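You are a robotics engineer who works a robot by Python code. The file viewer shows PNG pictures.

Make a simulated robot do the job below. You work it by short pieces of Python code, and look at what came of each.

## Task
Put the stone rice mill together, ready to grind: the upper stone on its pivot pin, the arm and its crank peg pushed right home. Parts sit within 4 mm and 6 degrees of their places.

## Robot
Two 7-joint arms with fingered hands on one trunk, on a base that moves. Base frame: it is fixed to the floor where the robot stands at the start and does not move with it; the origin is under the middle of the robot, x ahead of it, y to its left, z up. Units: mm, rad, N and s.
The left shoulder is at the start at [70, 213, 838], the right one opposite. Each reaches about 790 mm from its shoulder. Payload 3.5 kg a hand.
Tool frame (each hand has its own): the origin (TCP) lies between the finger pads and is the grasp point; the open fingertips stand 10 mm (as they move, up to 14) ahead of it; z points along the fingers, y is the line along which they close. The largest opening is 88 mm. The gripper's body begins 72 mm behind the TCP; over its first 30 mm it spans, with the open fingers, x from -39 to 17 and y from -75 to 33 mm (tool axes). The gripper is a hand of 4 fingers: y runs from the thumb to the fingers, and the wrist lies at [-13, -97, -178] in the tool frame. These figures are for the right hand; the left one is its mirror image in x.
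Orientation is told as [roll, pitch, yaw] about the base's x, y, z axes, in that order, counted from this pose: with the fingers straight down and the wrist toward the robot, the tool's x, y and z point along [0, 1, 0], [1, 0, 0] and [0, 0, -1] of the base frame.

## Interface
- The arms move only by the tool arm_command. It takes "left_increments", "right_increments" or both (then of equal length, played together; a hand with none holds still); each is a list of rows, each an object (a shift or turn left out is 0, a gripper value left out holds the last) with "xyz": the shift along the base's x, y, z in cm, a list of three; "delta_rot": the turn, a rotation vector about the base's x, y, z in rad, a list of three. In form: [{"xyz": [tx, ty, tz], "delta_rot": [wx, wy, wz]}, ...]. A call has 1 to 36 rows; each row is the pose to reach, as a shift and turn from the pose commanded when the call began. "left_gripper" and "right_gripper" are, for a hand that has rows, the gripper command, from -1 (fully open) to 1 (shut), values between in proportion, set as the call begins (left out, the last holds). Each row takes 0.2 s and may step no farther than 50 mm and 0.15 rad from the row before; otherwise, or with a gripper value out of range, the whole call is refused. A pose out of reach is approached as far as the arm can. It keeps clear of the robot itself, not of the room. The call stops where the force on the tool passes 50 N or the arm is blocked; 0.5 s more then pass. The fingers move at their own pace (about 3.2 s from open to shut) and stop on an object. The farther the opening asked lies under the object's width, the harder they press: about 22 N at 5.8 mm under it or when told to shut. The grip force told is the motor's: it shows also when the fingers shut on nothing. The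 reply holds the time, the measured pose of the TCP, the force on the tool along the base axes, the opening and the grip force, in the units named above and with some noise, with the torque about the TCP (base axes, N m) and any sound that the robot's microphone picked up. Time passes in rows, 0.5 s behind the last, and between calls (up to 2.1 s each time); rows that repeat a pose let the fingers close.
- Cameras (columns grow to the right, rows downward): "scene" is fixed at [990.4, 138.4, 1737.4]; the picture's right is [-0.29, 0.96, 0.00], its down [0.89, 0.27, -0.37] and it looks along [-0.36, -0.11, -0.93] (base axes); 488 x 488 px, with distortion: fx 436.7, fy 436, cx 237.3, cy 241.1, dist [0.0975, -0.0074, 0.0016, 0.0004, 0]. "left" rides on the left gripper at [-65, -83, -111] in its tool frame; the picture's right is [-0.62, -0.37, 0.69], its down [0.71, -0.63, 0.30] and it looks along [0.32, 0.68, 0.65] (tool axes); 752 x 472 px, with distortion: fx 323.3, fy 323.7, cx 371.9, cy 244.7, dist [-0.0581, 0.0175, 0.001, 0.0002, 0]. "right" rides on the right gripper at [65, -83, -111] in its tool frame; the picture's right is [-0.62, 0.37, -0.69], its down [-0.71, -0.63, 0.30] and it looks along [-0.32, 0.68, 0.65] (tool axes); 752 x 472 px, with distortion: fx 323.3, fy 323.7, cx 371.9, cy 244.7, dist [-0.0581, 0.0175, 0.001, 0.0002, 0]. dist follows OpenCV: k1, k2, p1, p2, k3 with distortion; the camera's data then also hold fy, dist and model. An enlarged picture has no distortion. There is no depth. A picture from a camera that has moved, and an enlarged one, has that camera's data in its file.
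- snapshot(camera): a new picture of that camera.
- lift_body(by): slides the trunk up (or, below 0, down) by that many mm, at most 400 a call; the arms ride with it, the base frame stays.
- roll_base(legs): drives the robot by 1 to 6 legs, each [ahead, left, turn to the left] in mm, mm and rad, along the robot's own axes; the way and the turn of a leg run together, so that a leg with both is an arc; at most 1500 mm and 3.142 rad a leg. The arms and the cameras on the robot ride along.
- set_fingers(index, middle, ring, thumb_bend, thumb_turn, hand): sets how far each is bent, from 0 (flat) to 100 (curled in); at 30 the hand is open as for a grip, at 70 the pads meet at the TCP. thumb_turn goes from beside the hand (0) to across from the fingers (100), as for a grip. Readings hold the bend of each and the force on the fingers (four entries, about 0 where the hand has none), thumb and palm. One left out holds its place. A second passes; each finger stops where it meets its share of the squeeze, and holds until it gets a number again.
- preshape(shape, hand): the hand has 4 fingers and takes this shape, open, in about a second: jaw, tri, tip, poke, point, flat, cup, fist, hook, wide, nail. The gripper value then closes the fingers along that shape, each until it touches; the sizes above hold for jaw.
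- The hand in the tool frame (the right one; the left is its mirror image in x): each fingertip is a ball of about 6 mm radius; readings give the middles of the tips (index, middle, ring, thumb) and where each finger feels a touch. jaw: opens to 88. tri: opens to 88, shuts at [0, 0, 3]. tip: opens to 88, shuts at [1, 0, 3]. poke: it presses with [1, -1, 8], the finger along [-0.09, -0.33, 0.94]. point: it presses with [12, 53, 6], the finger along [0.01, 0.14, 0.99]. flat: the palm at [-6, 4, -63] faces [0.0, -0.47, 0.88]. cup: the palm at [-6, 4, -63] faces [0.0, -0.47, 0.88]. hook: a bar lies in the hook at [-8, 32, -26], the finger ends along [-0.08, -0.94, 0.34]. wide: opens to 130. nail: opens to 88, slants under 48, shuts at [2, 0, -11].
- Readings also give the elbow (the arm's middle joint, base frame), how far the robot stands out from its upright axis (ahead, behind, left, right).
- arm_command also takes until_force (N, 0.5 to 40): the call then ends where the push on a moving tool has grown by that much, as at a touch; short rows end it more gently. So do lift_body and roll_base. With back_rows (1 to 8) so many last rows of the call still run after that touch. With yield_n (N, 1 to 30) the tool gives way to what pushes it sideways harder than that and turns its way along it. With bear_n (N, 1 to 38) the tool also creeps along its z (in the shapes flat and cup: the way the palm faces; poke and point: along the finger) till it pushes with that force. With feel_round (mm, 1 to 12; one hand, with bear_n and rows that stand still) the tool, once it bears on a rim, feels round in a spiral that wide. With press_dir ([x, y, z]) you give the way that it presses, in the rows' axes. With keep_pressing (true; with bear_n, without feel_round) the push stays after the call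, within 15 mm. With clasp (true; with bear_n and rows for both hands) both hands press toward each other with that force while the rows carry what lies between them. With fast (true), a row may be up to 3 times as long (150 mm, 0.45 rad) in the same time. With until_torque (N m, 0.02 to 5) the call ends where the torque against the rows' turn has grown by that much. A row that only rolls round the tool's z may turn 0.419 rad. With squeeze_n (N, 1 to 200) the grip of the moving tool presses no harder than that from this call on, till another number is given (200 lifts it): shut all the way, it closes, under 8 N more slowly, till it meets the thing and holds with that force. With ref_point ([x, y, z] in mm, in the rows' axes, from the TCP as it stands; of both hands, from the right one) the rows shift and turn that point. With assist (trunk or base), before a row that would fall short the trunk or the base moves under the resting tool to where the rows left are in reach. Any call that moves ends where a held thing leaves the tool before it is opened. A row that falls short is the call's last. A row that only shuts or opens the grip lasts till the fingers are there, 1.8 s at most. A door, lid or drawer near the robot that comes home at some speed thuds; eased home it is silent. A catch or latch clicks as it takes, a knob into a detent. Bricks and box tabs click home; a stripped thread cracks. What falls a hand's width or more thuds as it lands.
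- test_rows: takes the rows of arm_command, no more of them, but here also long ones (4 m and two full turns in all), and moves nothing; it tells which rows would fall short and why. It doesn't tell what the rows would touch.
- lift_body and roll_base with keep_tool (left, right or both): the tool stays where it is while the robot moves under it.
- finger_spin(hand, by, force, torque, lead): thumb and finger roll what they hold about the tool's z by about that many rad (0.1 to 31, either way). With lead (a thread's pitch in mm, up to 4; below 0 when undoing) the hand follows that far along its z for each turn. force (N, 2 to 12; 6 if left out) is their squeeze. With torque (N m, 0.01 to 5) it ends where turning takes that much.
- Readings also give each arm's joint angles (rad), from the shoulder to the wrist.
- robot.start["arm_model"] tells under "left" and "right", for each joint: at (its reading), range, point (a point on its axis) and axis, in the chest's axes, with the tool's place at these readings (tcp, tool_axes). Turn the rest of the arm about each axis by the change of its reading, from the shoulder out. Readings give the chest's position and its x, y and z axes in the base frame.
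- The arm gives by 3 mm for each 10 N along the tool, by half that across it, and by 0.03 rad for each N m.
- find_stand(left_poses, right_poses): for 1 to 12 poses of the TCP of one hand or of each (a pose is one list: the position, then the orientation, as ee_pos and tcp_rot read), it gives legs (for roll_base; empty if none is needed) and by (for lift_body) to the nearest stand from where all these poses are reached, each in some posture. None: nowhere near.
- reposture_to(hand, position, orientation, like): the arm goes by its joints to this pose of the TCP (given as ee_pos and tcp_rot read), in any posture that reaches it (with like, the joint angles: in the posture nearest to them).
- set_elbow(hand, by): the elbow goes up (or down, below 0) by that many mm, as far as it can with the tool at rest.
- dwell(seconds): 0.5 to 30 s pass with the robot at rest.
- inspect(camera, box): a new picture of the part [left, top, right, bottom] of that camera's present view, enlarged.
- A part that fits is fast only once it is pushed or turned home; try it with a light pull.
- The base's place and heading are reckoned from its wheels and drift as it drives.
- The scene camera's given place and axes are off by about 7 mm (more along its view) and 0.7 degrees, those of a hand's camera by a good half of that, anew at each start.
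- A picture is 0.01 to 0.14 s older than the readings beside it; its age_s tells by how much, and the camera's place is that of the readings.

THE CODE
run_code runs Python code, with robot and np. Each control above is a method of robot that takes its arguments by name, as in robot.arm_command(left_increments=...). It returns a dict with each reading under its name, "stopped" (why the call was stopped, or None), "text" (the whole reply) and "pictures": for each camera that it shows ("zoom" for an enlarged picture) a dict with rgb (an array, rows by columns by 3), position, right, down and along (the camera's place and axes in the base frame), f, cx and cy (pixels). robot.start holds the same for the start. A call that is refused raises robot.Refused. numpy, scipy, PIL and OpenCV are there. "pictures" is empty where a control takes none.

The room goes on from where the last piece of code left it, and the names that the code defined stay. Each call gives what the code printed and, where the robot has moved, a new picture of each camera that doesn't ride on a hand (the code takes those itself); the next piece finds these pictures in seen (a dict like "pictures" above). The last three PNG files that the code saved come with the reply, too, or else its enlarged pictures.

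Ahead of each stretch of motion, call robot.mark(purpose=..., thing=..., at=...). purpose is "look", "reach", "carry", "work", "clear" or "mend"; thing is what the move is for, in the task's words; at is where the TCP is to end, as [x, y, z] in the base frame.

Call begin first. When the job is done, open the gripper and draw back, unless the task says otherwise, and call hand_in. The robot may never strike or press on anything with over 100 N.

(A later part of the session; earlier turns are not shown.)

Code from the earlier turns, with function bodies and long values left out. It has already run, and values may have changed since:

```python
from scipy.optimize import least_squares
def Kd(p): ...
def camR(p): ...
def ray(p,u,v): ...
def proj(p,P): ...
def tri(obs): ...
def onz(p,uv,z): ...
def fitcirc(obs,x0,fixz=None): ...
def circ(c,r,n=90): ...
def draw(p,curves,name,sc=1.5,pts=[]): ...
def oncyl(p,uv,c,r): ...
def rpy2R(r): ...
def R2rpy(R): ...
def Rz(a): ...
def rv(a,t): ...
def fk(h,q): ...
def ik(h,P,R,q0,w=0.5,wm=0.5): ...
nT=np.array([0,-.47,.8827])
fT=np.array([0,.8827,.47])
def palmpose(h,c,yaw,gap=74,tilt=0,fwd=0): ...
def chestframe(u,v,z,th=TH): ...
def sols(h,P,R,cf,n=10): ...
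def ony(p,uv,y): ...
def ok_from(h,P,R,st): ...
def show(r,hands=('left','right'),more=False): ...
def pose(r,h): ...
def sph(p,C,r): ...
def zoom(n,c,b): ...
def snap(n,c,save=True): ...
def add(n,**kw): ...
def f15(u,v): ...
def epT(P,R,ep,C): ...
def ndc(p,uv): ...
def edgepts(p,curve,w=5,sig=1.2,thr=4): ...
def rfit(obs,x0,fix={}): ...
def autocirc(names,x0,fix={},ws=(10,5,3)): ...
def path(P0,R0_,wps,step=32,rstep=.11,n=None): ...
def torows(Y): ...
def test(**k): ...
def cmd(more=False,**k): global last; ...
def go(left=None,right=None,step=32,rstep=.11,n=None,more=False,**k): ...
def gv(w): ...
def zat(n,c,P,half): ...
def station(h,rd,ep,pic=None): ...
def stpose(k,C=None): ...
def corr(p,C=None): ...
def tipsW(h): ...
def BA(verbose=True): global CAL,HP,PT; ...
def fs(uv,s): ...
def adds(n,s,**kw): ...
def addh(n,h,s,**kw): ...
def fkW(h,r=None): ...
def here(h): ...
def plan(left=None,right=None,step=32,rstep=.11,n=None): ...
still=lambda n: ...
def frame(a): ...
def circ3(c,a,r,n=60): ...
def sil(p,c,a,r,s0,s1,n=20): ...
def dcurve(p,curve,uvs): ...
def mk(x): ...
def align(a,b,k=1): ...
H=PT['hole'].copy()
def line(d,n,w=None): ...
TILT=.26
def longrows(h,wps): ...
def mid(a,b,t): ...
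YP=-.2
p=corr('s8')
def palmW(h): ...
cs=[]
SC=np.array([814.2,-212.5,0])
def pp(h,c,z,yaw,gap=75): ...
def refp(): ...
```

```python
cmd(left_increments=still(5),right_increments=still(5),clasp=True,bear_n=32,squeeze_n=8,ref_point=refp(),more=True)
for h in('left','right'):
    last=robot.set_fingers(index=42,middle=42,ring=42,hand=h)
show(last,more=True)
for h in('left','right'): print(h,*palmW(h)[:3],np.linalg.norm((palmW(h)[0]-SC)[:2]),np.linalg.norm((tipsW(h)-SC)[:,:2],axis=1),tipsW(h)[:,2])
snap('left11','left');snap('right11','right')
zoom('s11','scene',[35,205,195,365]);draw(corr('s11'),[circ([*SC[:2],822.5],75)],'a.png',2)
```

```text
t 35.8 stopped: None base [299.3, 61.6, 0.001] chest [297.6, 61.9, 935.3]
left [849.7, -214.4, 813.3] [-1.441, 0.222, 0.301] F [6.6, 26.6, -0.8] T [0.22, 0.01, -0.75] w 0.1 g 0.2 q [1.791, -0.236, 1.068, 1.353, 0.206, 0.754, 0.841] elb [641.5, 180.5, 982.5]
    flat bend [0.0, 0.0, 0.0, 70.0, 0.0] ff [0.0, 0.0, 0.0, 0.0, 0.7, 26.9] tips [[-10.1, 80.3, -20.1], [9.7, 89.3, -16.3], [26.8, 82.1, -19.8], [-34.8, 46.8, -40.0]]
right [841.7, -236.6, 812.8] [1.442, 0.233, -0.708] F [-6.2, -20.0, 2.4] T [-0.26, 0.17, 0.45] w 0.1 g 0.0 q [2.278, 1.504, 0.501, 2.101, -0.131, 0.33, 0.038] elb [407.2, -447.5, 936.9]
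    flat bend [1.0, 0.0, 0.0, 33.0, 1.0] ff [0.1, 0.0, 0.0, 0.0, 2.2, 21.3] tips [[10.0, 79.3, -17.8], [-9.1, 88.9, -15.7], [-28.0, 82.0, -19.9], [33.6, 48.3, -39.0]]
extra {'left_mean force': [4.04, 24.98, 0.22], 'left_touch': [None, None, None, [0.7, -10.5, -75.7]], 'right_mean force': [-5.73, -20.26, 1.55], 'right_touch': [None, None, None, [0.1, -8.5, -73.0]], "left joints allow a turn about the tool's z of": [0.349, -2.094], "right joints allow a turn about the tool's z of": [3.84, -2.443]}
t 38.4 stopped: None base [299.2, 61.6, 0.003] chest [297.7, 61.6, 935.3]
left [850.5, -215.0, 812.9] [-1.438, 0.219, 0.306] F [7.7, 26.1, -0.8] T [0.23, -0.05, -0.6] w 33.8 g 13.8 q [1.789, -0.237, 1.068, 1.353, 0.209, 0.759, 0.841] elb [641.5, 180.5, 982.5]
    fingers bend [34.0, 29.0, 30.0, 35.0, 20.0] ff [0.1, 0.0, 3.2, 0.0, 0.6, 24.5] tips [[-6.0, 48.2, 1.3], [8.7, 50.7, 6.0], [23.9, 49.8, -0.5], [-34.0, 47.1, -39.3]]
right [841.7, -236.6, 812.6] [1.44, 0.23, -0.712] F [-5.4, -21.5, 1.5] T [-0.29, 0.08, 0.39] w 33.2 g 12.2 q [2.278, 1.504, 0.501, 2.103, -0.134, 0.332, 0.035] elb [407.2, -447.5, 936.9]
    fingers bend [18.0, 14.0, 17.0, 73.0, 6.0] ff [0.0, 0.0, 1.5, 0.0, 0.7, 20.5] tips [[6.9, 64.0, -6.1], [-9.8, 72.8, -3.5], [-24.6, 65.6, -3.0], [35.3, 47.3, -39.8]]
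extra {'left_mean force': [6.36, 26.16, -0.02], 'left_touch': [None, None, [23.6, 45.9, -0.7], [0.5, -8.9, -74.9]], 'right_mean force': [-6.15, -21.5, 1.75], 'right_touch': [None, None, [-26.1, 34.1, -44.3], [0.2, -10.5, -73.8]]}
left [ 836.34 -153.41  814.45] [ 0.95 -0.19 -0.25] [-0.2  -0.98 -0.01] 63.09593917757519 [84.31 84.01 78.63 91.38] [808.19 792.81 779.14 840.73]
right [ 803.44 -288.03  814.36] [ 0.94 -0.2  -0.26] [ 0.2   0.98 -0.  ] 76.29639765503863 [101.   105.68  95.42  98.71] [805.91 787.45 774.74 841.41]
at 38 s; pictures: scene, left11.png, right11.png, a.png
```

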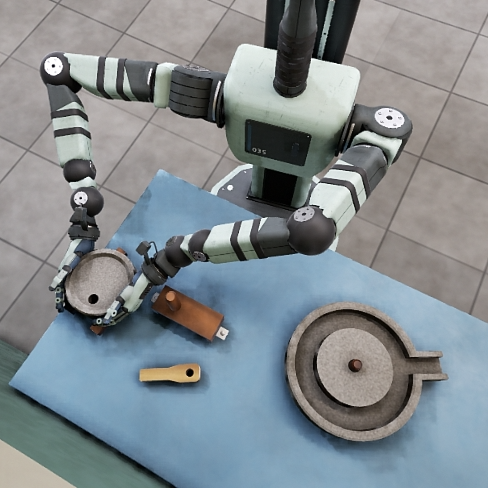

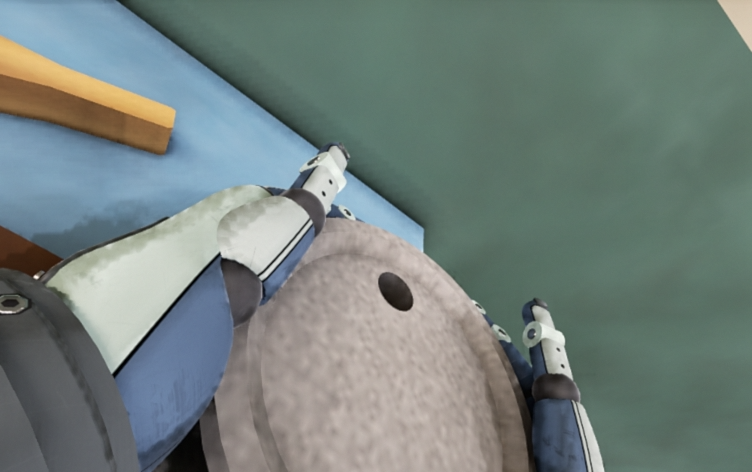

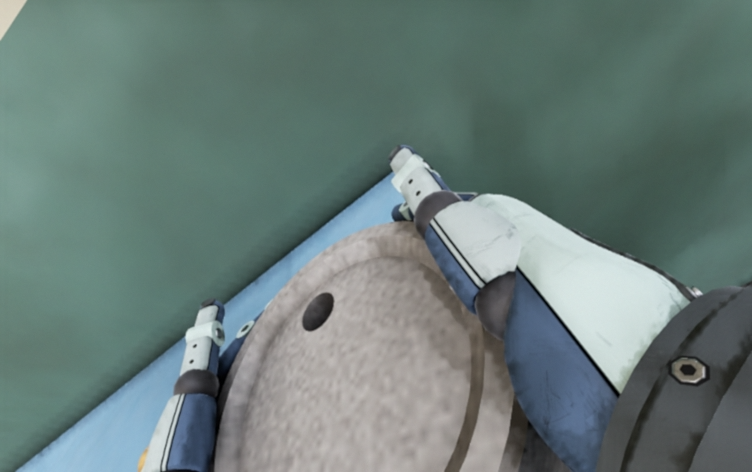

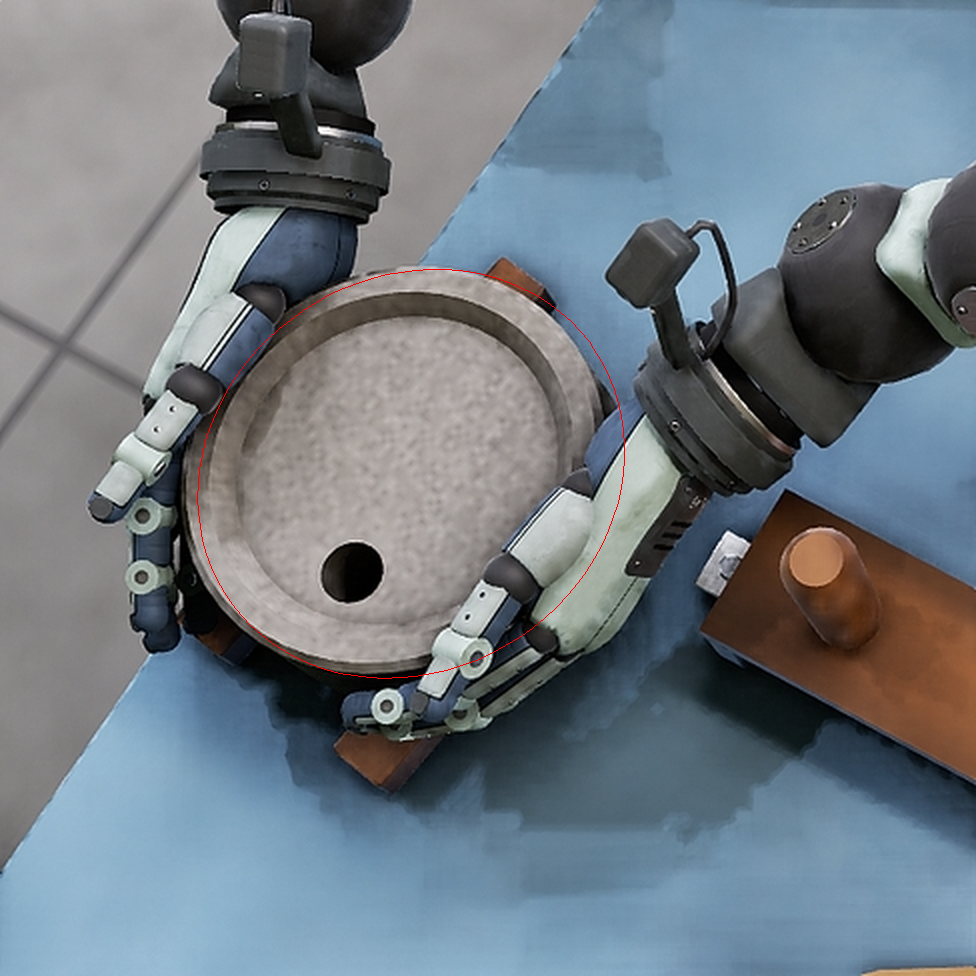

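```python
nv=Rz(YP)@np.array([0,1.,0])
def ramp(d,n,hold=0): return line(d,n)+line(d,1)*hold
cmd(left_increments=ramp(-nv*2.5,3,3),right_increments=ramp(nv*3.5,3,3),more=True)
for h in('left','right'): print(h,*palmW(h)[:3])
```

```text
t 40.1 stopped: None base [299.2, 61.6, 0.003] chest [297.5, 59.7, 935.0]
left [851.9, -215.0, 813.3] [-1.437, 0.222, 0.313] F [6.3, 29.0, 0.8] T [0.32, -0.06, -0.47] w 34.5 g 16.5 q [1.787, -0.239, 1.073, 1.349, 0.222, 0.764, 0.845] elb [643.6, 181.4, 983.7]
    fingers bend [37.0, 33.0, 31.0, 35.0, 23.0] ff [2.4, 1.7, 2.0, 0.2, 0.7, 26.1] tips [[-5.6, 43.1, 1.7], [9.2, 45.8, 5.2], [23.6, 49.7, -0.5], [-34.0, 47.1, -39.3]]
right [843.3, -238.3, 811.8] [1.438, 0.228, -0.716] F [-5.6, -28.3, 1.4] T [-0.3, 0.09, 0.37] w 36.3 g 15.5 q [2.276, 1.497, 0.499, 2.105, -0.136, 0.344, 0.037] elb [408.3, -441.9, 940.2]
    fingers bend [34.0, 29.0, 19.0, 34.0, 17.0] ff [3.0, 0.8, 4.7, 0.0, 0.8, 21.7] tips [[4.8, 47.5, 0.0], [-8.5, 50.4, 6.2], [-24.1, 61.4, -3.1], [35.3, 47.3, -39.8]]
extra {'left_mean force': [6.88, 29.24, 0.17], 'left_touch': [[-4.9, 39.2, -0.3], [9.9, 42.0, 5.7], [24.1, 45.0, 0.2], [-0.6, -9.2, -74.8]], 'right_mean force': [-6.35, -27.88, 1.39], 'right_touch': [[7.1, 33.8, -35.8], [-10.5, 45.2, 5.0], [-26.6, 35.5, -42.5], [0.0, -9.5, -73.1]], "left joints allow a turn about the tool's z of": [1.222, -2.094], "right joints allow a turn about the tool's z of": [3.84, -2.443]}
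left [ 836.38 -153.02  814.38] [ 0.95 -0.18 -0.25] [-0.19 -0.98 -0.01]
right [ 804.76 -288.96  813.65] [ 0.94 -0.2  -0.26] [ 0.21  0.98 -0.01]
at 40 s; pictures: scene
```

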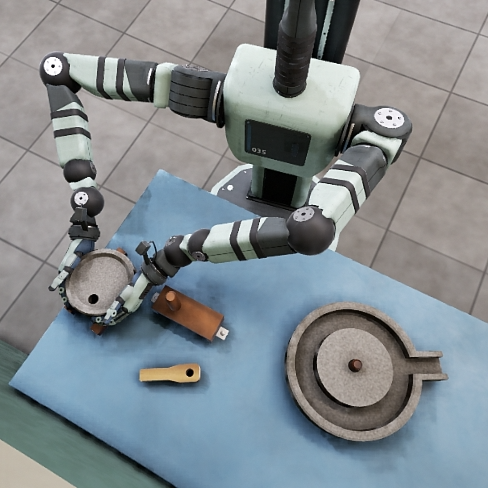

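```python
snap('left12','left',False);snap('right12','right',False)
print(autocirc(['left12','right12'],[815.5,-219.5,826.5,64],{3:64},ws=(5,3,2)))
robot.mark(purpose='carry',thing='upper stone',at=[862,342,866])
zs=[0,1,4,9,15,21,26,28,28]
cmd(left_increments=torows([np.r_[-nv*min(2,i+1)+[0,0,z],0,0,0] for i,z in enumerate(zs)]),right_increments=torows([np.r_[nv*min(2.5,1.25*(i+1))+[0,0,z],0,0,0] for i,z in enumerate(zs)]),more=True)
for h in('left','right'): print(h,*palmW(h)[:3])
snap('left13','left');snap('right13','right');
```

```text
(array([ 817.66, -220.18,  827.25,   64.  ]), np.float64(0.31), 88)
t 42.4 stopped: None base [299.2, 61.6, 0.003] chest [299.8, 57.7, 936.2]
left [851.1, -216.2, 835.8] [-1.447, 0.224, 0.299] F [8.1, 30.3, -11.4] T [-0.28, -0.29, -0.76] w 35.9 g 16.8 q [1.826, -0.215, 1.124, 1.381, 0.257, 0.75, 0.85] elb [642.4, 186.0, 995.5]
    fingers bend [42.0, 36.0, 32.0, 35.0, 23.0] ff [1.5, 0.7, 1.9, 0.0, 0.0, 29.5] tips [[-5.5, 36.6, 1.5], [9.0, 42.8, 4.9], [22.8, 46.5, 1.0], [-34.0, 47.1, -39.3]]
right [843.3, -236.5, 834.2] [1.448, 0.239, -0.707] F [-8.3, -30.2, -10.4] T [0.22, -0.32, 0.62] w 37.2 g 15.3 q [2.358, 1.545, 0.541, 2.133, -0.007, 0.337, 0.077] elb [400.9, -447.5, 933.7]
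    fingers bend [37.0, 31.0, 19.0, 34.0, 17.0] ff [0.1, 0.1, 2.5, 0.1, 0.0, 28.3] tips [[4.5, 43.0, 1.5], [-9.5, 48.3, 6.1], [-25.2, 62.3, -3.8], [35.3, 47.3, -39.8]]
extra {'left_touch': [[-4.4, 33.2, 1.6], [10.7, 38.3, 4.7], [24.7, 43.3, -0.6], None], 'right_touch': [None, None, [-26.3, 31.8, -46.8], None], "left joints allow a turn about the tool's z of": [0.349, -2.094], "right joints allow a turn about the tool's z of": [3.665, -3.491]}
left [ 836.33 -154.36  836.85] [ 0.95 -0.19 -0.25] [-0.2  -0.98 -0.  ]
right [ 804.8  -287.86  835.62] [ 0.94 -0.19 -0.26] [0.2  0.98 0.01]
at 42 s; pictures: scene, left13.png, right13.png
```

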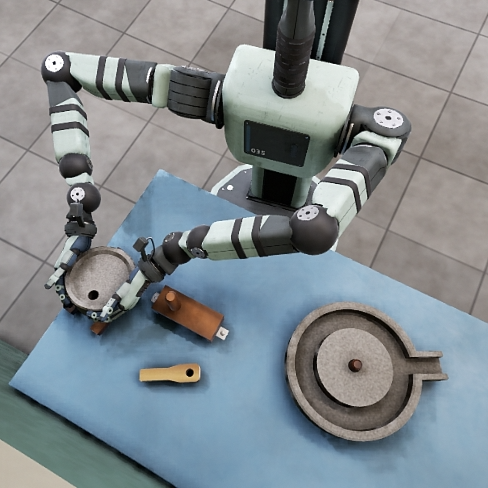

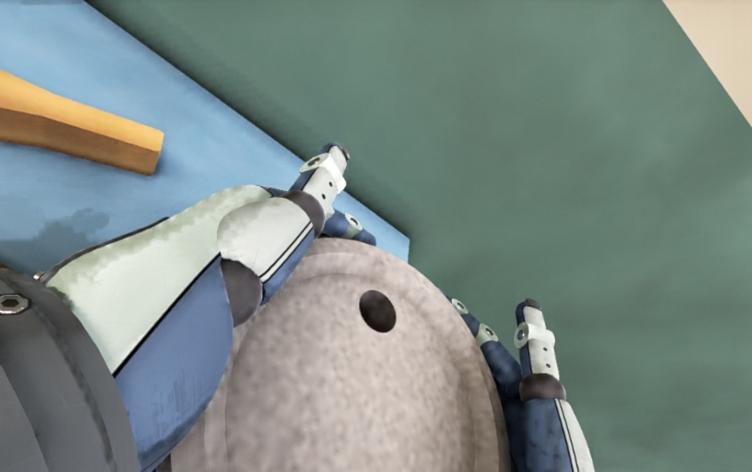

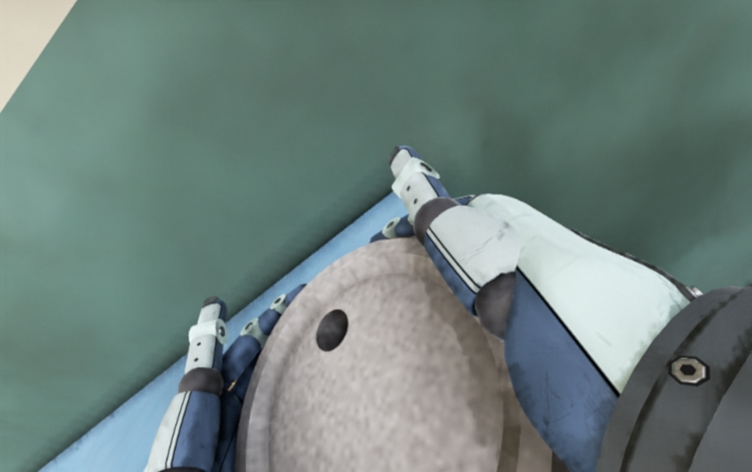

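```python
def stonecurves(x):
    a=np.array([x[3],x[4],1.]);a/=np.linalg.norm(a);c=np.array(x[:3])
    return [circ3(c-4*a,a,75,120),circ3(c,a,71,120),circ3(c,a,64,120),circ3(c-8*a,a,58,120)],a
def fitstone(man,x0,feed=None):
    # man: list of (picture, ring index, [uv]); feed: list of (picture, uv)
    RG=[(-4,75),(0,71),(0,64),(-8,58),(-66,75)]
    rs=[(corr(n)['position'],np.array([ray(corr(n),*uv)[1] for uv in uvs]),RG[k]) for n,k,uvs in man if len(uvs)]
    def res(x):
        a=np.array([x[3],x[4],1.]);a/=np.linalg.norm(a);o_=[]
        for o,d,(dz,r) in rs:
            c=x[:3]+dz*a;X=o+d*(((c-o)@a)/(d@a))[:,None];rad=X-c;L=np.linalg.norm(rad,axis=1);rad/=L[:,None]
            tg=np.cross(a,rad);nn=np.cross(d,tg);nn/=np.linalg.norm(nn,axis=1)[:,None]
            o_.append((L-r)*np.abs((nn*rad).sum(1)))
        return np.concatenate(o_)
    s=least_squares(res,x0,loss='cauchy',f_scale=.4,x_scale=[1,1,1,.01,.01]);return s.x,np.median(abs(s.fun)),len(s.fun)
def autostone(names,x0,rings=(0,2,3),ws=(8,5,3,2),thr=2):
    x=np.array(x0,float)
    for w in ws:
        cs,_=stonecurves(x);x,e,m=fitstone([(n,k,edgepts(corr(n),cs[k],w,thr=thr)) for n in names for k in rings],x)
    return x,e,m
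zoom('s13','scene',[40,215,160,335])
print('feed now',tri([(corr('left13'),(378,311)),(corr('right13'),(332,330))]),'before',tri([(corr('left11'),(395.5,291.5)),(corr('right11'),(318,311))]))
x,e,m=autostone(['left13','right13','s13'],[814,-220,845,0.05,0]);print(x,x[3:]*57.3,e,m)
for n,f_,s_ in[('left13','a.png',1.5),('right13','b.png',1.5),('s13','c.png',2)]: draw(corr(n),stonecurves(x)[0],f_,s_)
```

```text
feed now (array([ 848.84, -217.35,  829.82]), array([0.01, 0.01])) before (array([ 855.09, -218.8 ,  817.32]), array([0.3, 0.3]))
[ 815.23 -220.77  846.4     0.08   -0.  ] [ 4.63 -0.28] 0.2647514803995512 312
at 42 s; pictures: a.png, b.png, c.png
```

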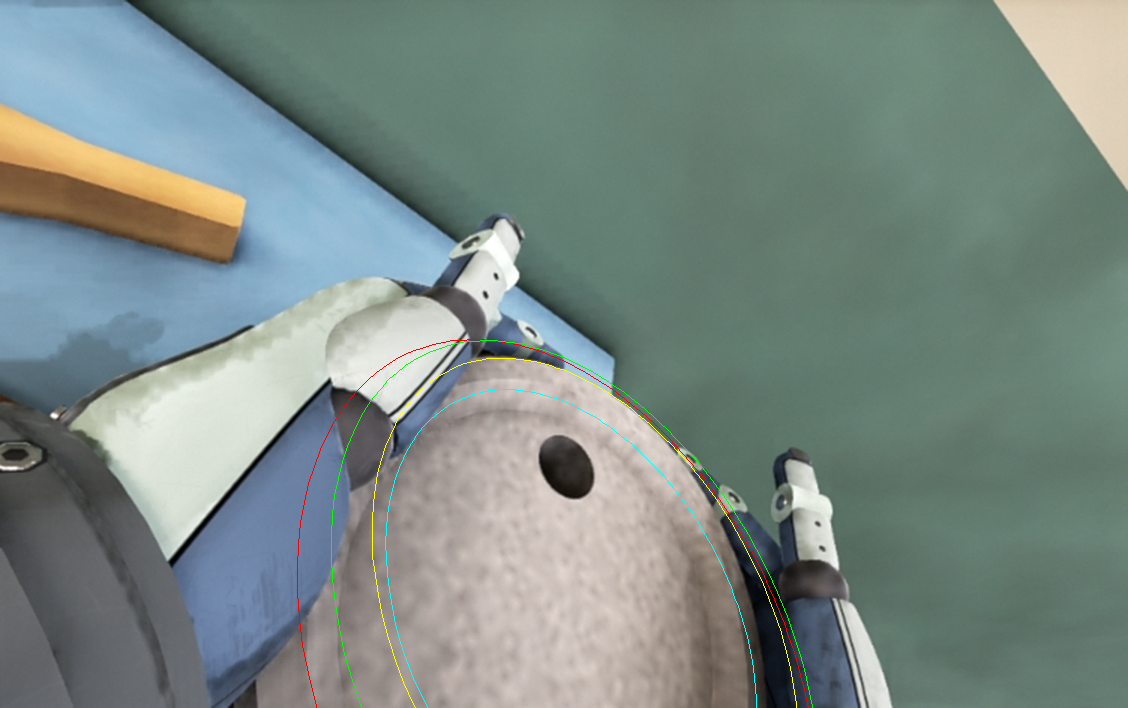

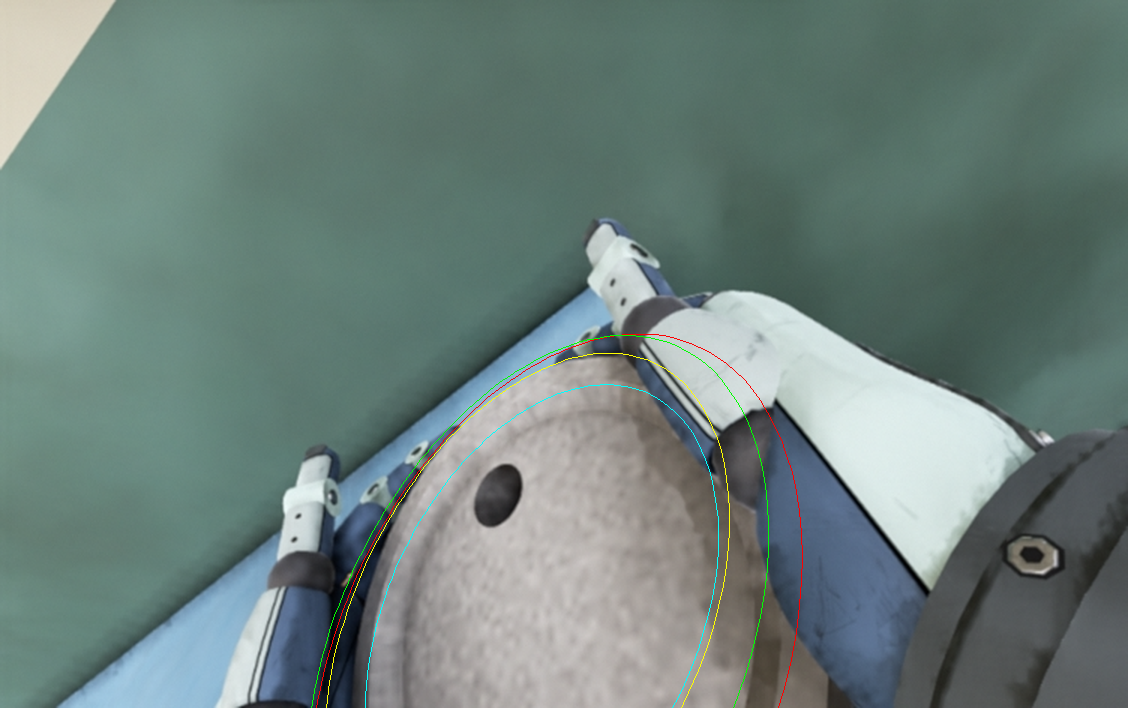

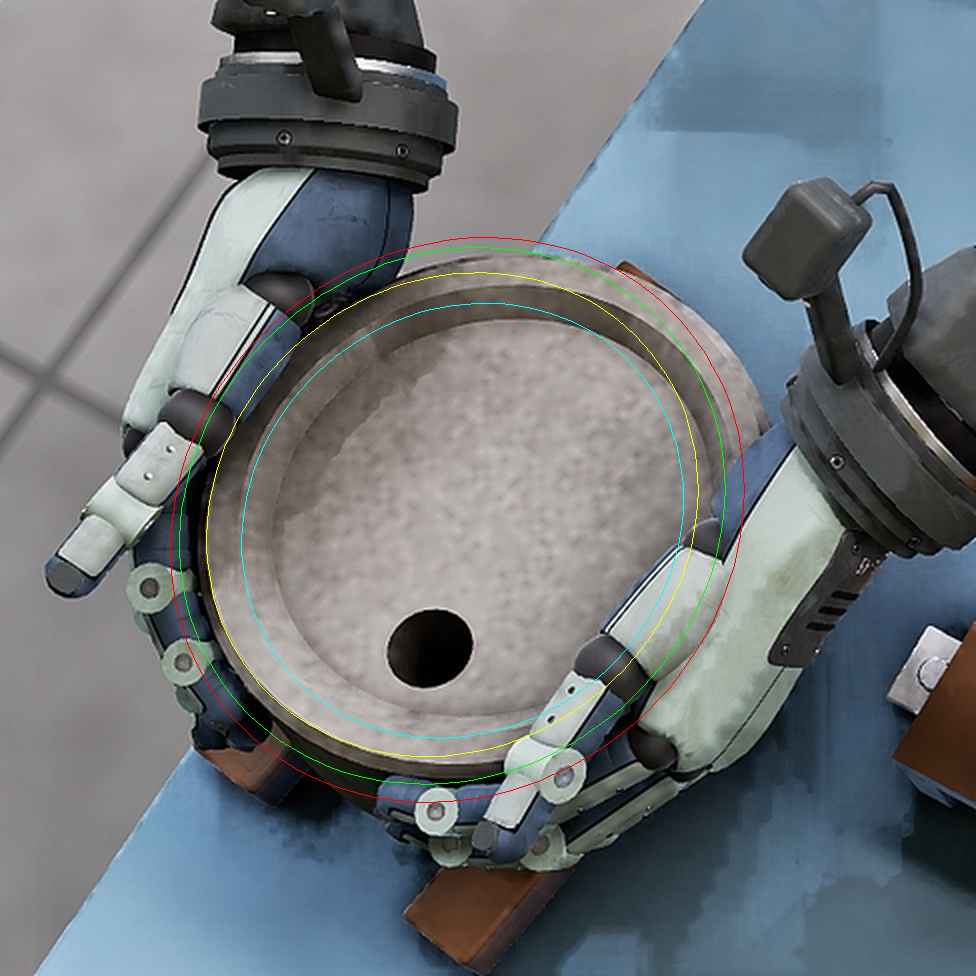

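```python
man=[('s13',3,[fs(u,2) for u in[(510,317),(600,333),(670,385),(420,335),(272,540),(300,630),(380,700),(470,716)]]),
     ('s13',2,[fs(u,2) for u in[(510,285),(610,303),(690,365),(410,305),(237,540)]]),
     ('s13',1,[fs(u,2) for u in[(300,712),(380,755),(470,764),(207,560)]]),
     ('left13',3,[fs(u,1.5) for u in[(510,411),(590,438),(670,530),(703,650)]]),
     ('right13',3,[fs(u,1.5) for u in[(590,411),(500,448),(430,545),(408,650)]]),
     ('right13',0,[fs(u,1.5) for u in[(590,354),(356,660),(380,545)]]),('left13',0,[fs(u,1.5) for u in[(510,357),(762,660),(735,545)]])]
x,e,m=fitstone(man,[809.5,-218.5,837,0,0]);print(x,x[3:]*57.3,e,m)
x,e,m=autostone(['left13','right13','s13'],x,ws=(4,3,2));print(x,x[3:]*57.3,e,m);x13=x
for n,f_,s_ in[('left13','a.png',1.5),('right13','b.png',1.5),('s13','c.png',2)]: draw(corr(n),stonecurves(x)[0],f_,s_)
x,e,m=autostone(['left12','right12'],[815,-219.5,826.5,0,0],ws=(5,3,2));print('before',x,x[3:]*57.3,e,m)
print(last['text'])
```

```text
[ 807.16 -220.92  831.23   -0.13   -0.03] [-7.34 -1.72] 0.4270242056485442 31
[ 806.53 -220.82  831.05   -0.14   -0.03] [-7.98 -1.71] 0.25172064545947626 364
before [ 813.04 -218.58  827.59   -0.     -0.  ] [-0.2  -0.17] 0.2109585772307829 214
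time_s: 42.4
left_ee_pos: [851.1, -216.2, 835.8]
left_tcp_rot: [-1.447, 0.224, 0.299]
left_wrist_force: [8.1, 30.3, -11.4]
left_torque: [-0.28, -0.29, -0.76]
left_gripper_width: 35.9
left_grasp_force: 16.8
left_shape: fingers
left_bend: [42.0, 36.0, 32.0, 35.0, 23.0]
left_finger forces: [1.5, 0.7, 1.9, 0.0, 0.0, 29.5]
left_fingertips: [[-5.5, 36.6, 1.5], [9.0, 42.8, 4.9], [22.8, 46.5, 1.0], [-34.0, 47.1, -39.3]]
left_touch: [[-4.4, 33.2, 1.6], [10.7, 38.3, 4.7], [24.7, 43.3, -0.6], -]
left_joint angles: [1.826, -0.215, 1.124, 1.381, 0.257, 0.75, 0.85]
left_elbow: [642.4, 186.0, 995.5]
right_ee_pos: [843.3, -236.5, 834.2]
right_tcp_rot: [1.448, 0.239, -0.707]
right_wrist_force: [-8.3, -30.2, -10.4]
right_torque: [0.22, -0.32, 0.62]
right_gripper_width: 37.2
right_grasp_force: 15.3
right_shape: fingers
right_bend: [37.0, 31.0, 19.0, 34.0, 17.0]
right_finger forces: [0.1, 0.1, 2.5, 0.1, 0.0, 28.3]
right_fingertips: [[4.5, 43.0, 1.5], [-9.5, 48.3, 6.1], [-25.2, 62.3, -3.8], [35.3, 47.3, -39.8]]
right_touch: [-, -, [-26.3, 31.8, -46.8], -]
right_joint angles: [2.358, 1.545, 0.541, 2.133, -0.007, 0.337, 0.077]
right_elbow: [400.9, -447.5, 933.7]
left joints allow a turn about the tool's z of: [0.349, -2.094]
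right joints allow a turn about the tool's z of: [3.665, -3.491]
trunk travel left (down, up): [-500.0, 340.0]
robot x, y, heading: [299.2, 61.6, 0.003]
stands out: [607.0, 265.0, 273.0, 576.0]
chest position: [299.8, 57.7, 936.2]
chest axes: [[1.0, 0.0011, -0.0057], [-0.001, 1.0, 0.0037], [0.0057, -0.0037, 1.0]]
at 42 s; pictures: a.png, b.png, c.png
```

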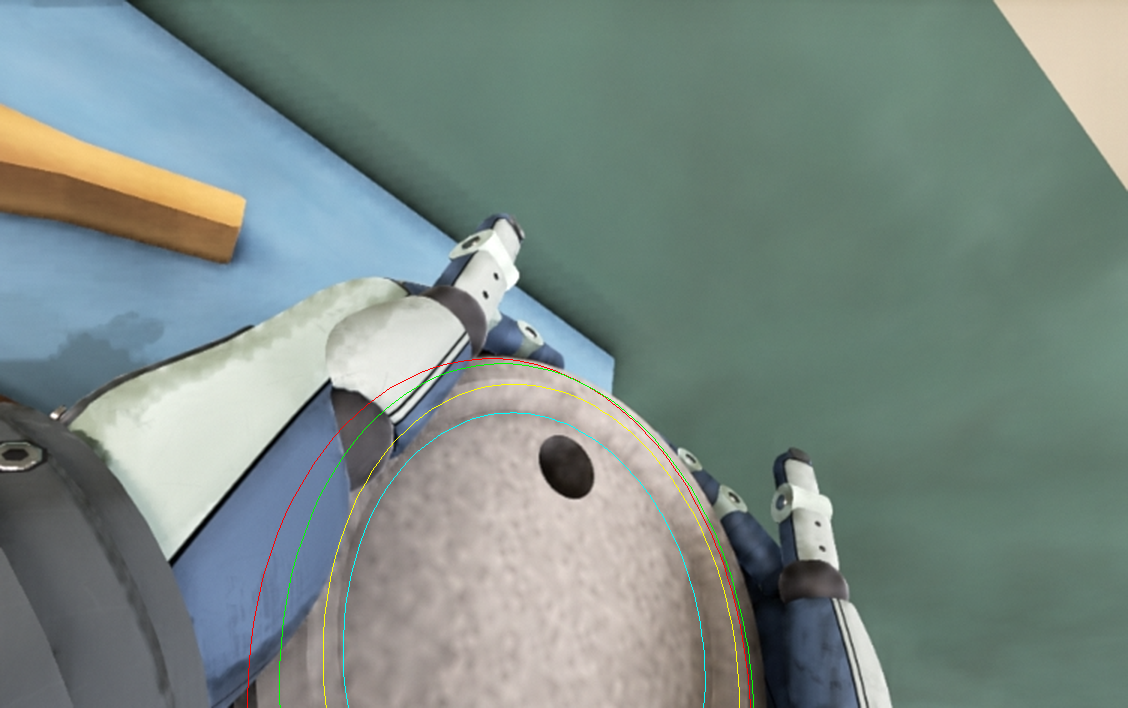

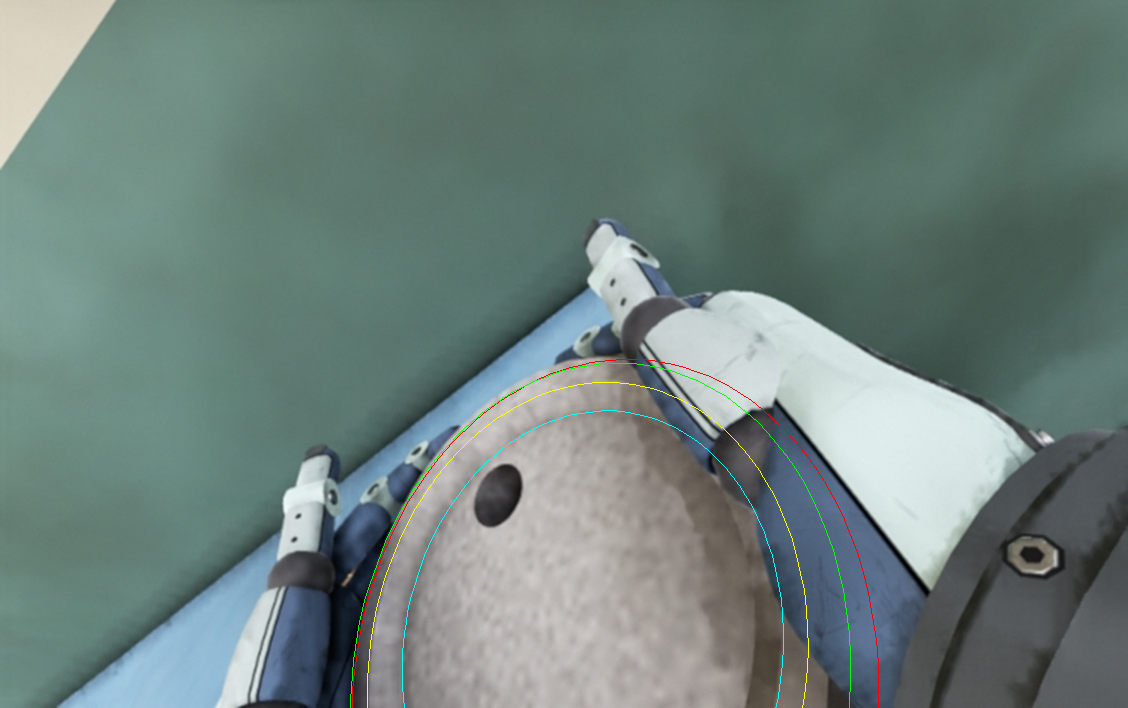

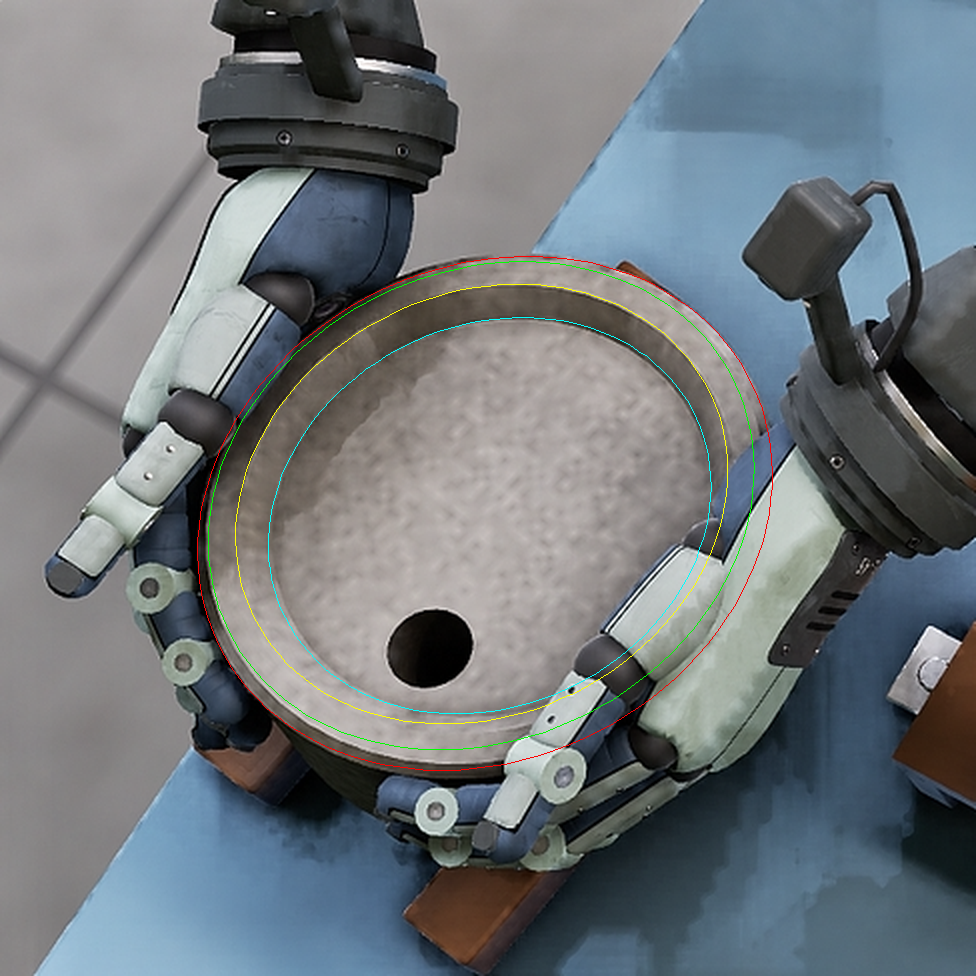

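```python
a13=stonecurves(x13)[1];c13=x13[:3]
for h in('left','right'):
    P,R=here(h);F=np.array(last[h+'_wrist_force']);T_=np.array(last[h+'_torque'])*1000
    cont=[(P+R@np.array(t),f) for t,f in zip(last[h+'_touch'][:3],last[h+'_finger forces'][:3]) if t]
    def nrm(X):
        v=X-c13;v=v-a13*(v@a13);return v/np.linalg.norm(v)
    s_=1 if h=='left' else -1
    def model(x):
        mu,ang,dz=x;Ff=np.zeros(3);Tf=np.zeros(3)
        for X,f in cont:
            g=f*(nrm(X)-mu*a13);Ff+=g;Tf+=np.cross(X-P,g)
        d=Rz(YP+s_*(np.pi/2-ang))@[1,0,0.];d=d-a13*(d@a13);d/=np.linalg.norm(d);X=c13+dz*a13+75*d
        return Tf+np.cross(X-P,F-Ff)-T_,F-Ff,d,X
    s=least_squares(lambda x:model(x)[0],[.5,0,-10]);_,Fp,d,X=model(s.x)
    print(h,'mu_f,ang,dz',s.x,'res',s.fun,'palm N',Fp@d,'vert',Fp@a13,'tang',Fp@np.cross(a13,d),'contact in tool',R.T@(X-P))
zoom('l13z','left',[150,200,560,472]);zoom('r13z','right',[190,200,600,472]);
```

```text
left mu_f,ang,dz [  0.32   0.16 -14.96] res [ 0. -0. -0.] palm N 28.11698766334331 vert -12.002608891294612 tang 7.9994652771008 contact in tool [ 21.09   6.8  -65.64]
right mu_f,ang,dz [-0.03  0.15 -5.12] res [-0. -0.  0.] palm N 28.542397069698445 vert -8.325061324872307 tang -8.886966475768155 contact in tool [-17.72  10.99 -68.14]
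at 42 s; pictures: 148_zoom.png, 149_zoom.png
```

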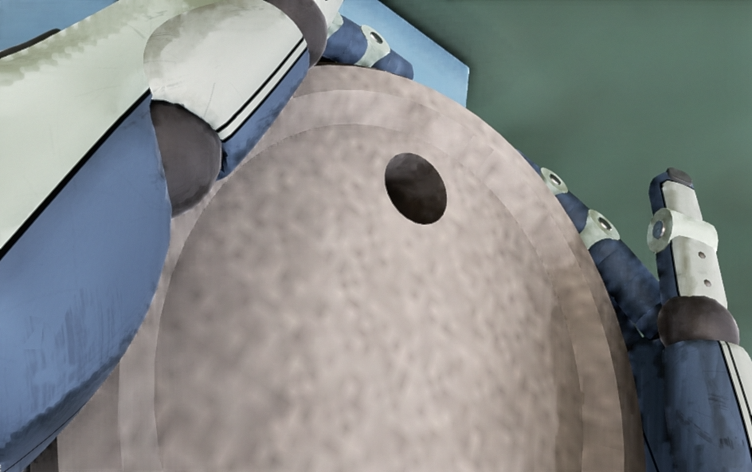

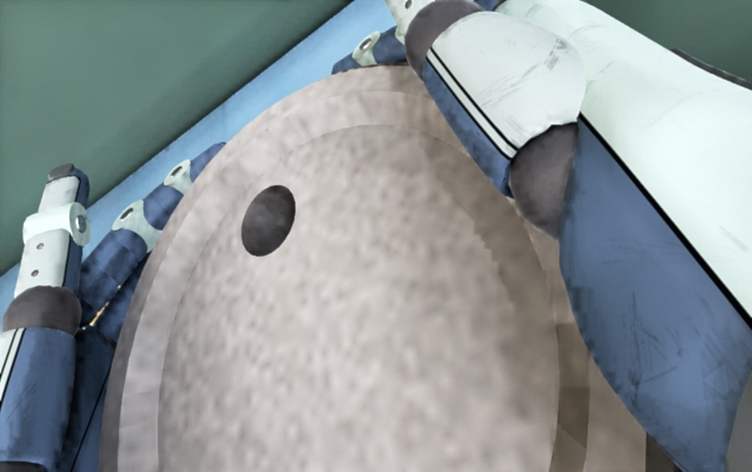

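```python
fv=Rz(YP)@np.array([1.,0,0]);zv=np.array([0,0,1.])
robot.mark(purpose='mend',thing='upper stone',at=[759,-182,823])
seq=[(0,0,-3),(.5,0,-7),(1.5,0,-11),(2.5,1,-14),(3,3,-16),(3,7,-16),(4,12,-16),(5,18,-16),(6,23,-16)]
cmd(left_increments=torows([np.r_[fv*a+nv*b+zv*c,0,0,0] for a,b,c in seq]),right_increments=torows([np.r_[fv*a-nv*b+zv*c,0,0,0] for a,b,c in seq]),more=True)
last=robot.preshape(shape='flat',hand='right');last=robot.preshape(shape='flat',hand='left');show(last,more=True)
for h in('left','right'): print(h,*palmW(h)[:3])
zoom('l14','left',[150,190,580,472]);zoom('r14','right',[170,190,600,472]);zoom('s14','scene',[40,215,170,345])
x,e,m=autocirc(['s14'],[812,-219,826.5,64],{2:826.5,3:64});print(x,e,m)
x,e,m=autostone(['l14','r14','s14'],list(x[:3])+[0,0],ws=(5,3,2));print(x,x[3:]*57.3,e,m);x14=x
for n,f_,s_ in[('l14','a.png',1.3),('r14','b.png',1.3),('s14','c.png',2)]: draw(corr(n),stonecurves(x)[0],f_,s_)
```

```text
t 44.2 stopped: stopped in row 5 (right hand): the held thing left the tool; the commanded pose is now the measured one base [299.2, 61.6, 0.003] chest [297.9, 60.6, 935.3]
left [855.2, -215.9, 825.8] [-1.436, 0.217, 0.301] F [2.7, 3.0, 0.8] T [0.07, -0.06, -0.1] w 36.2 g 1.8 q [1.808, -0.227, 1.093, 1.346, 0.227, 0.731, 0.833] elb [641.5, 181.6, 988.5]
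    fingers bend [44.0, 38.0, 36.0, 35.0, 23.0] ff [0.4, 0.1, 1.4, 0.0, 0.0, 2.7] tips [[-5.7, 34.7, 1.5], [9.8, 39.4, 6.2], [23.0, 43.4, 1.9], [-34.0, 47.1, -39.3]]
right [844.2, -238.8, 821.6] [1.443, 0.237, -0.702] F [-1.3, -4.6, 0.4] T [-0.07, 0.07, 0.1] w 37.2 g 2.5 q [2.314, 1.515, 0.515, 2.101, -0.079, 0.318, 0.059] elb [406.3, -444.9, 939.3]
    fingers bend [37.0, 31.0, 25.0, 34.0, 18.0] ff [0.0, 0.0, 0.0, 0.1, 0.1, 4.4] tips [[4.5, 43.0, 1.5], [-9.5, 48.3, 6.1], [-24.0, 57.0, -1.4], [35.3, 47.3, -39.8]]
extra {'left_touch': [[-5.3, 30.4, 1.9], None, [24.0, 39.3, 0.5], None], "left joints allow a turn about the tool's z of": [0.349, -1.92], "right joints allow a turn about the tool's z of": [3.84, -2.269], 'stopped in row 5 (right hand)': 'the held thing left the tool; the commanded pose is now the measured one'}
t 46.0 stopped: None base [299.2, 61.6, 0.003] chest [297.9, 60.7, 935.2]
left [854.9, -216.1, 825.8] [-1.436, 0.219, 0.299] F [2.2, 4.7, 0.6] T [0.06, -0.05, -0.18] w 0.1 g 0.0 q [1.808, -0.227, 1.094, 1.347, 0.23, 0.731, 0.834] elb [641.5, 181.6, 988.5]
    flat bend [0.0, 0.0, 0.0, 70.0, 1.0] ff [0.1, 0.0, 0.0, 0.0, 0.1, 4.2] tips [[-10.6, 80.5, -20.8], [9.1, 89.7, -15.7], [26.4, 83.5, -22.1], [-34.0, 47.1, -39.3]]
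right [844.3, -238.9, 821.6] [1.441, 0.238, -0.708] F [-1.7, -4.8, 0.8] T [-0.05, 0.01, 0.13] w 0.1 g 0.0 q [2.314, 1.513, 0.515, 2.101, -0.077, 0.323, 0.061] elb [405.9, -444.1, 937.9]
    flat bend [0.0, 0.0, 0.0, 32.0, 0.0] ff [0.1, 0.0, 0.1, 0.0, 0.0, 4.8] tips [[10.6, 80.0, -21.6], [-9.3, 89.1, -17.7], [-27.8, 82.0, -20.1], [33.9, 48.1, -39.6]]
left [ 840.17 -154.79  827.78] [ 0.95 -0.19 -0.25] [-0.2  -0.98 -0.01]
right [ 806.49 -290.05  822.68] [ 0.94 -0.19 -0.27] [0.2  0.98 0.  ]
[ 811.29 -218.69  826.5    64.  ] 0.22 90
[ 810.75 -219.15  825.42   -0.01   -0.01] [-0.56 -0.67] 0.18508409913593074 389
at 46 s; pictures: scene, a.png, b.png, c.png
```

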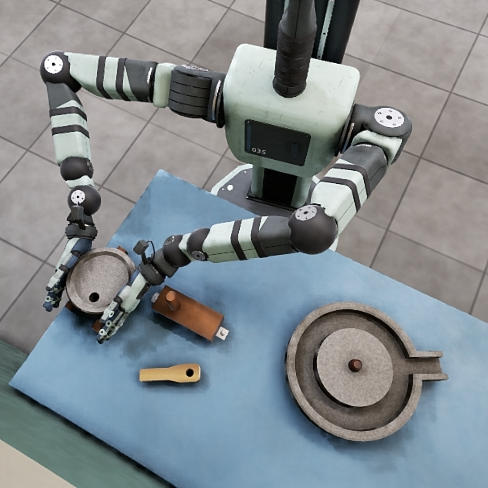

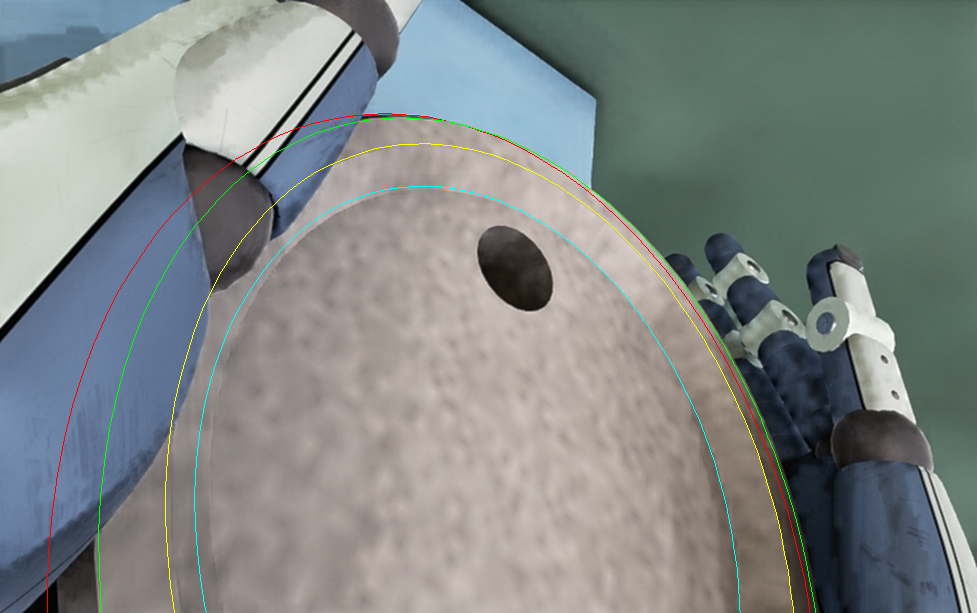

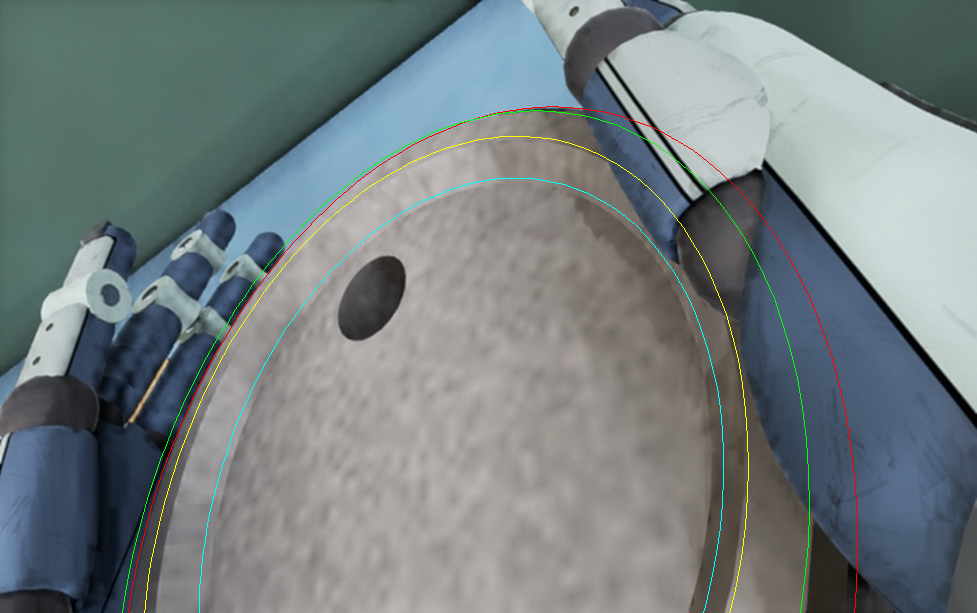

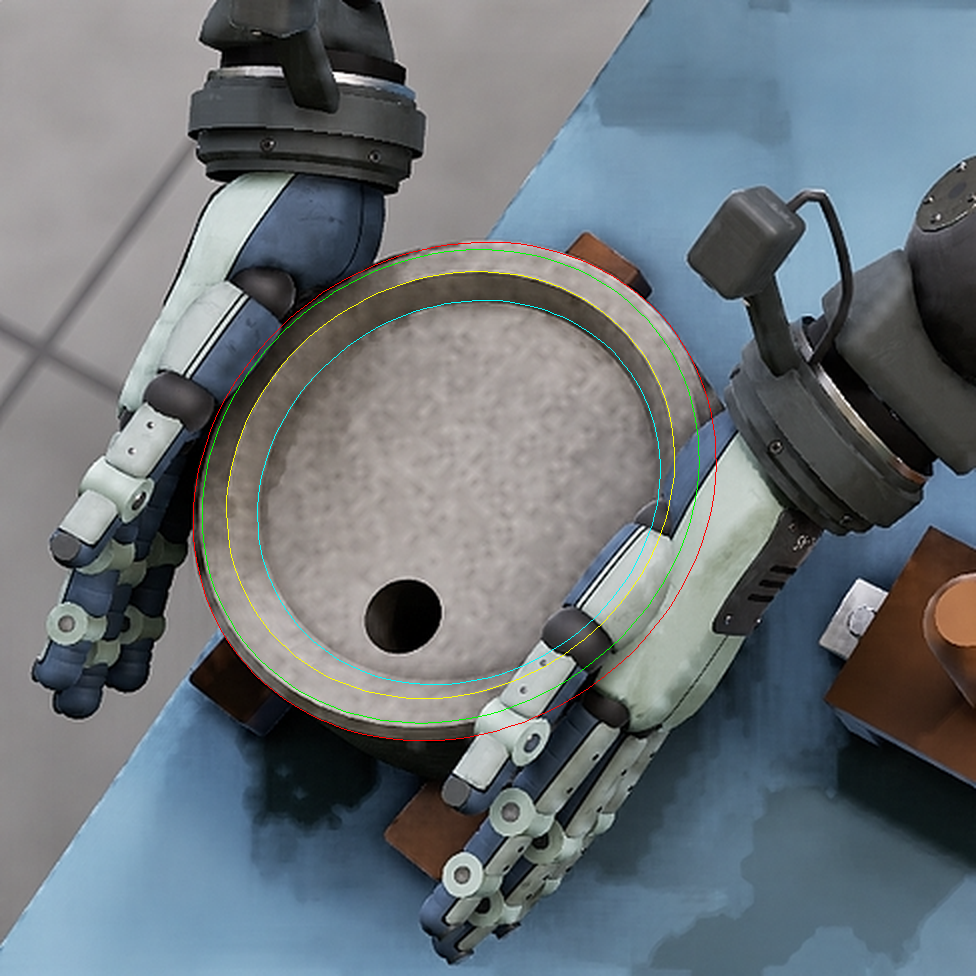

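```python
SC=np.array([811.1,-219.0,0])
FT=np.array([[10.2,80.1,-20.3],[-9.3,89.2,-16.4],[-27.2,82.4,-20.5]])
def tp(h,c,z,yaw,gap):
    s=1 if h=='right' else -1
    _,R=palmpose(h,c,yaw,75,TILT);R=rv(Rz(yaw)@[1,0,0.],s*.025)@R
    tip=np.array([c[0],c[1],z])+Rz(yaw)@[0,-s*gap,0]
    return tip-R@(FT.mean(0)*[s,1,1]),R
for h in('left','right'):
    P,R=tp(h,SC,796,YP,85);print(h,P,((FT*[1 if h=='right' else -1,1,1])@R.T+P-SC)@Rz(YP))
for YE in(-.2,0,.15):
    W={h:[tp(h,SC,796,YP,85),tp(h,SC,796,YP,62),tp(h,SC,925,YP,62),tp(h,(SC+H)/2,925,(YP+YE)/2,62),tp(h,H,890,YE,62),tp(h,H,845,YE,62),tp(h,H,845,YE,100)] for h in('left','right')}
    t=robot.test_rows(left_increments=longrows('left',W['left']),right_increments=longrows('right',W['right']));print(YE,t['text'].split('\nleft fingertips')[0])
```

```text
left [ 757.49 -178.15  822.61] [[  1.07  84.79 815.35]
 [  5.6   85.09 793.96]
 [ -6.67  85.13 778.69]]
right [ 745.82 -235.75  822.61] [[  1.07 -84.79 815.35]
 [  5.6  -85.09 793.96]
 [ -6.67 -85.13 778.69]]
-0.2 right hand would fall short: row 4, 5, 6, 7 (row 4: joint 4 at its end (1 is at the shoulder); short by 261.0 mm and 0.0 rad; the last pose is in reach with the trunk moved by 150.0 mm; with assist the robot looks for a place from which the rows are in reach)
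0 right hand would fall short: row 4, 5, 6, 7 (row 4: joint 4 at its end (1 is at the shoulder); short by 251.0 mm and 0.087 rad; the last pose is in reach with the trunk moved by 100.0 mm; with assist the robot looks for a place from which the rows are in reach)
0.15 left hand would fall short: row 5, 6, 7 (row 5: joint 4 at its end (1 is at the shoulder); short by 226.0 mm and 0.157 rad; another posture of the arm reaches the last pose; with assist the robot looks for a place from which the rows are in reach)
right hand would fall short: row 4, 5, 6, 7 (row 4: joint 4 at its end (1 is at the shoulder); short by 245.0 mm and 0.157 rad; the last pose is in reach with the trunk moved by -200.0 mm; with assist the robot looks for a place from which the rows are in reach)
at 46 s; pictures: scene
```

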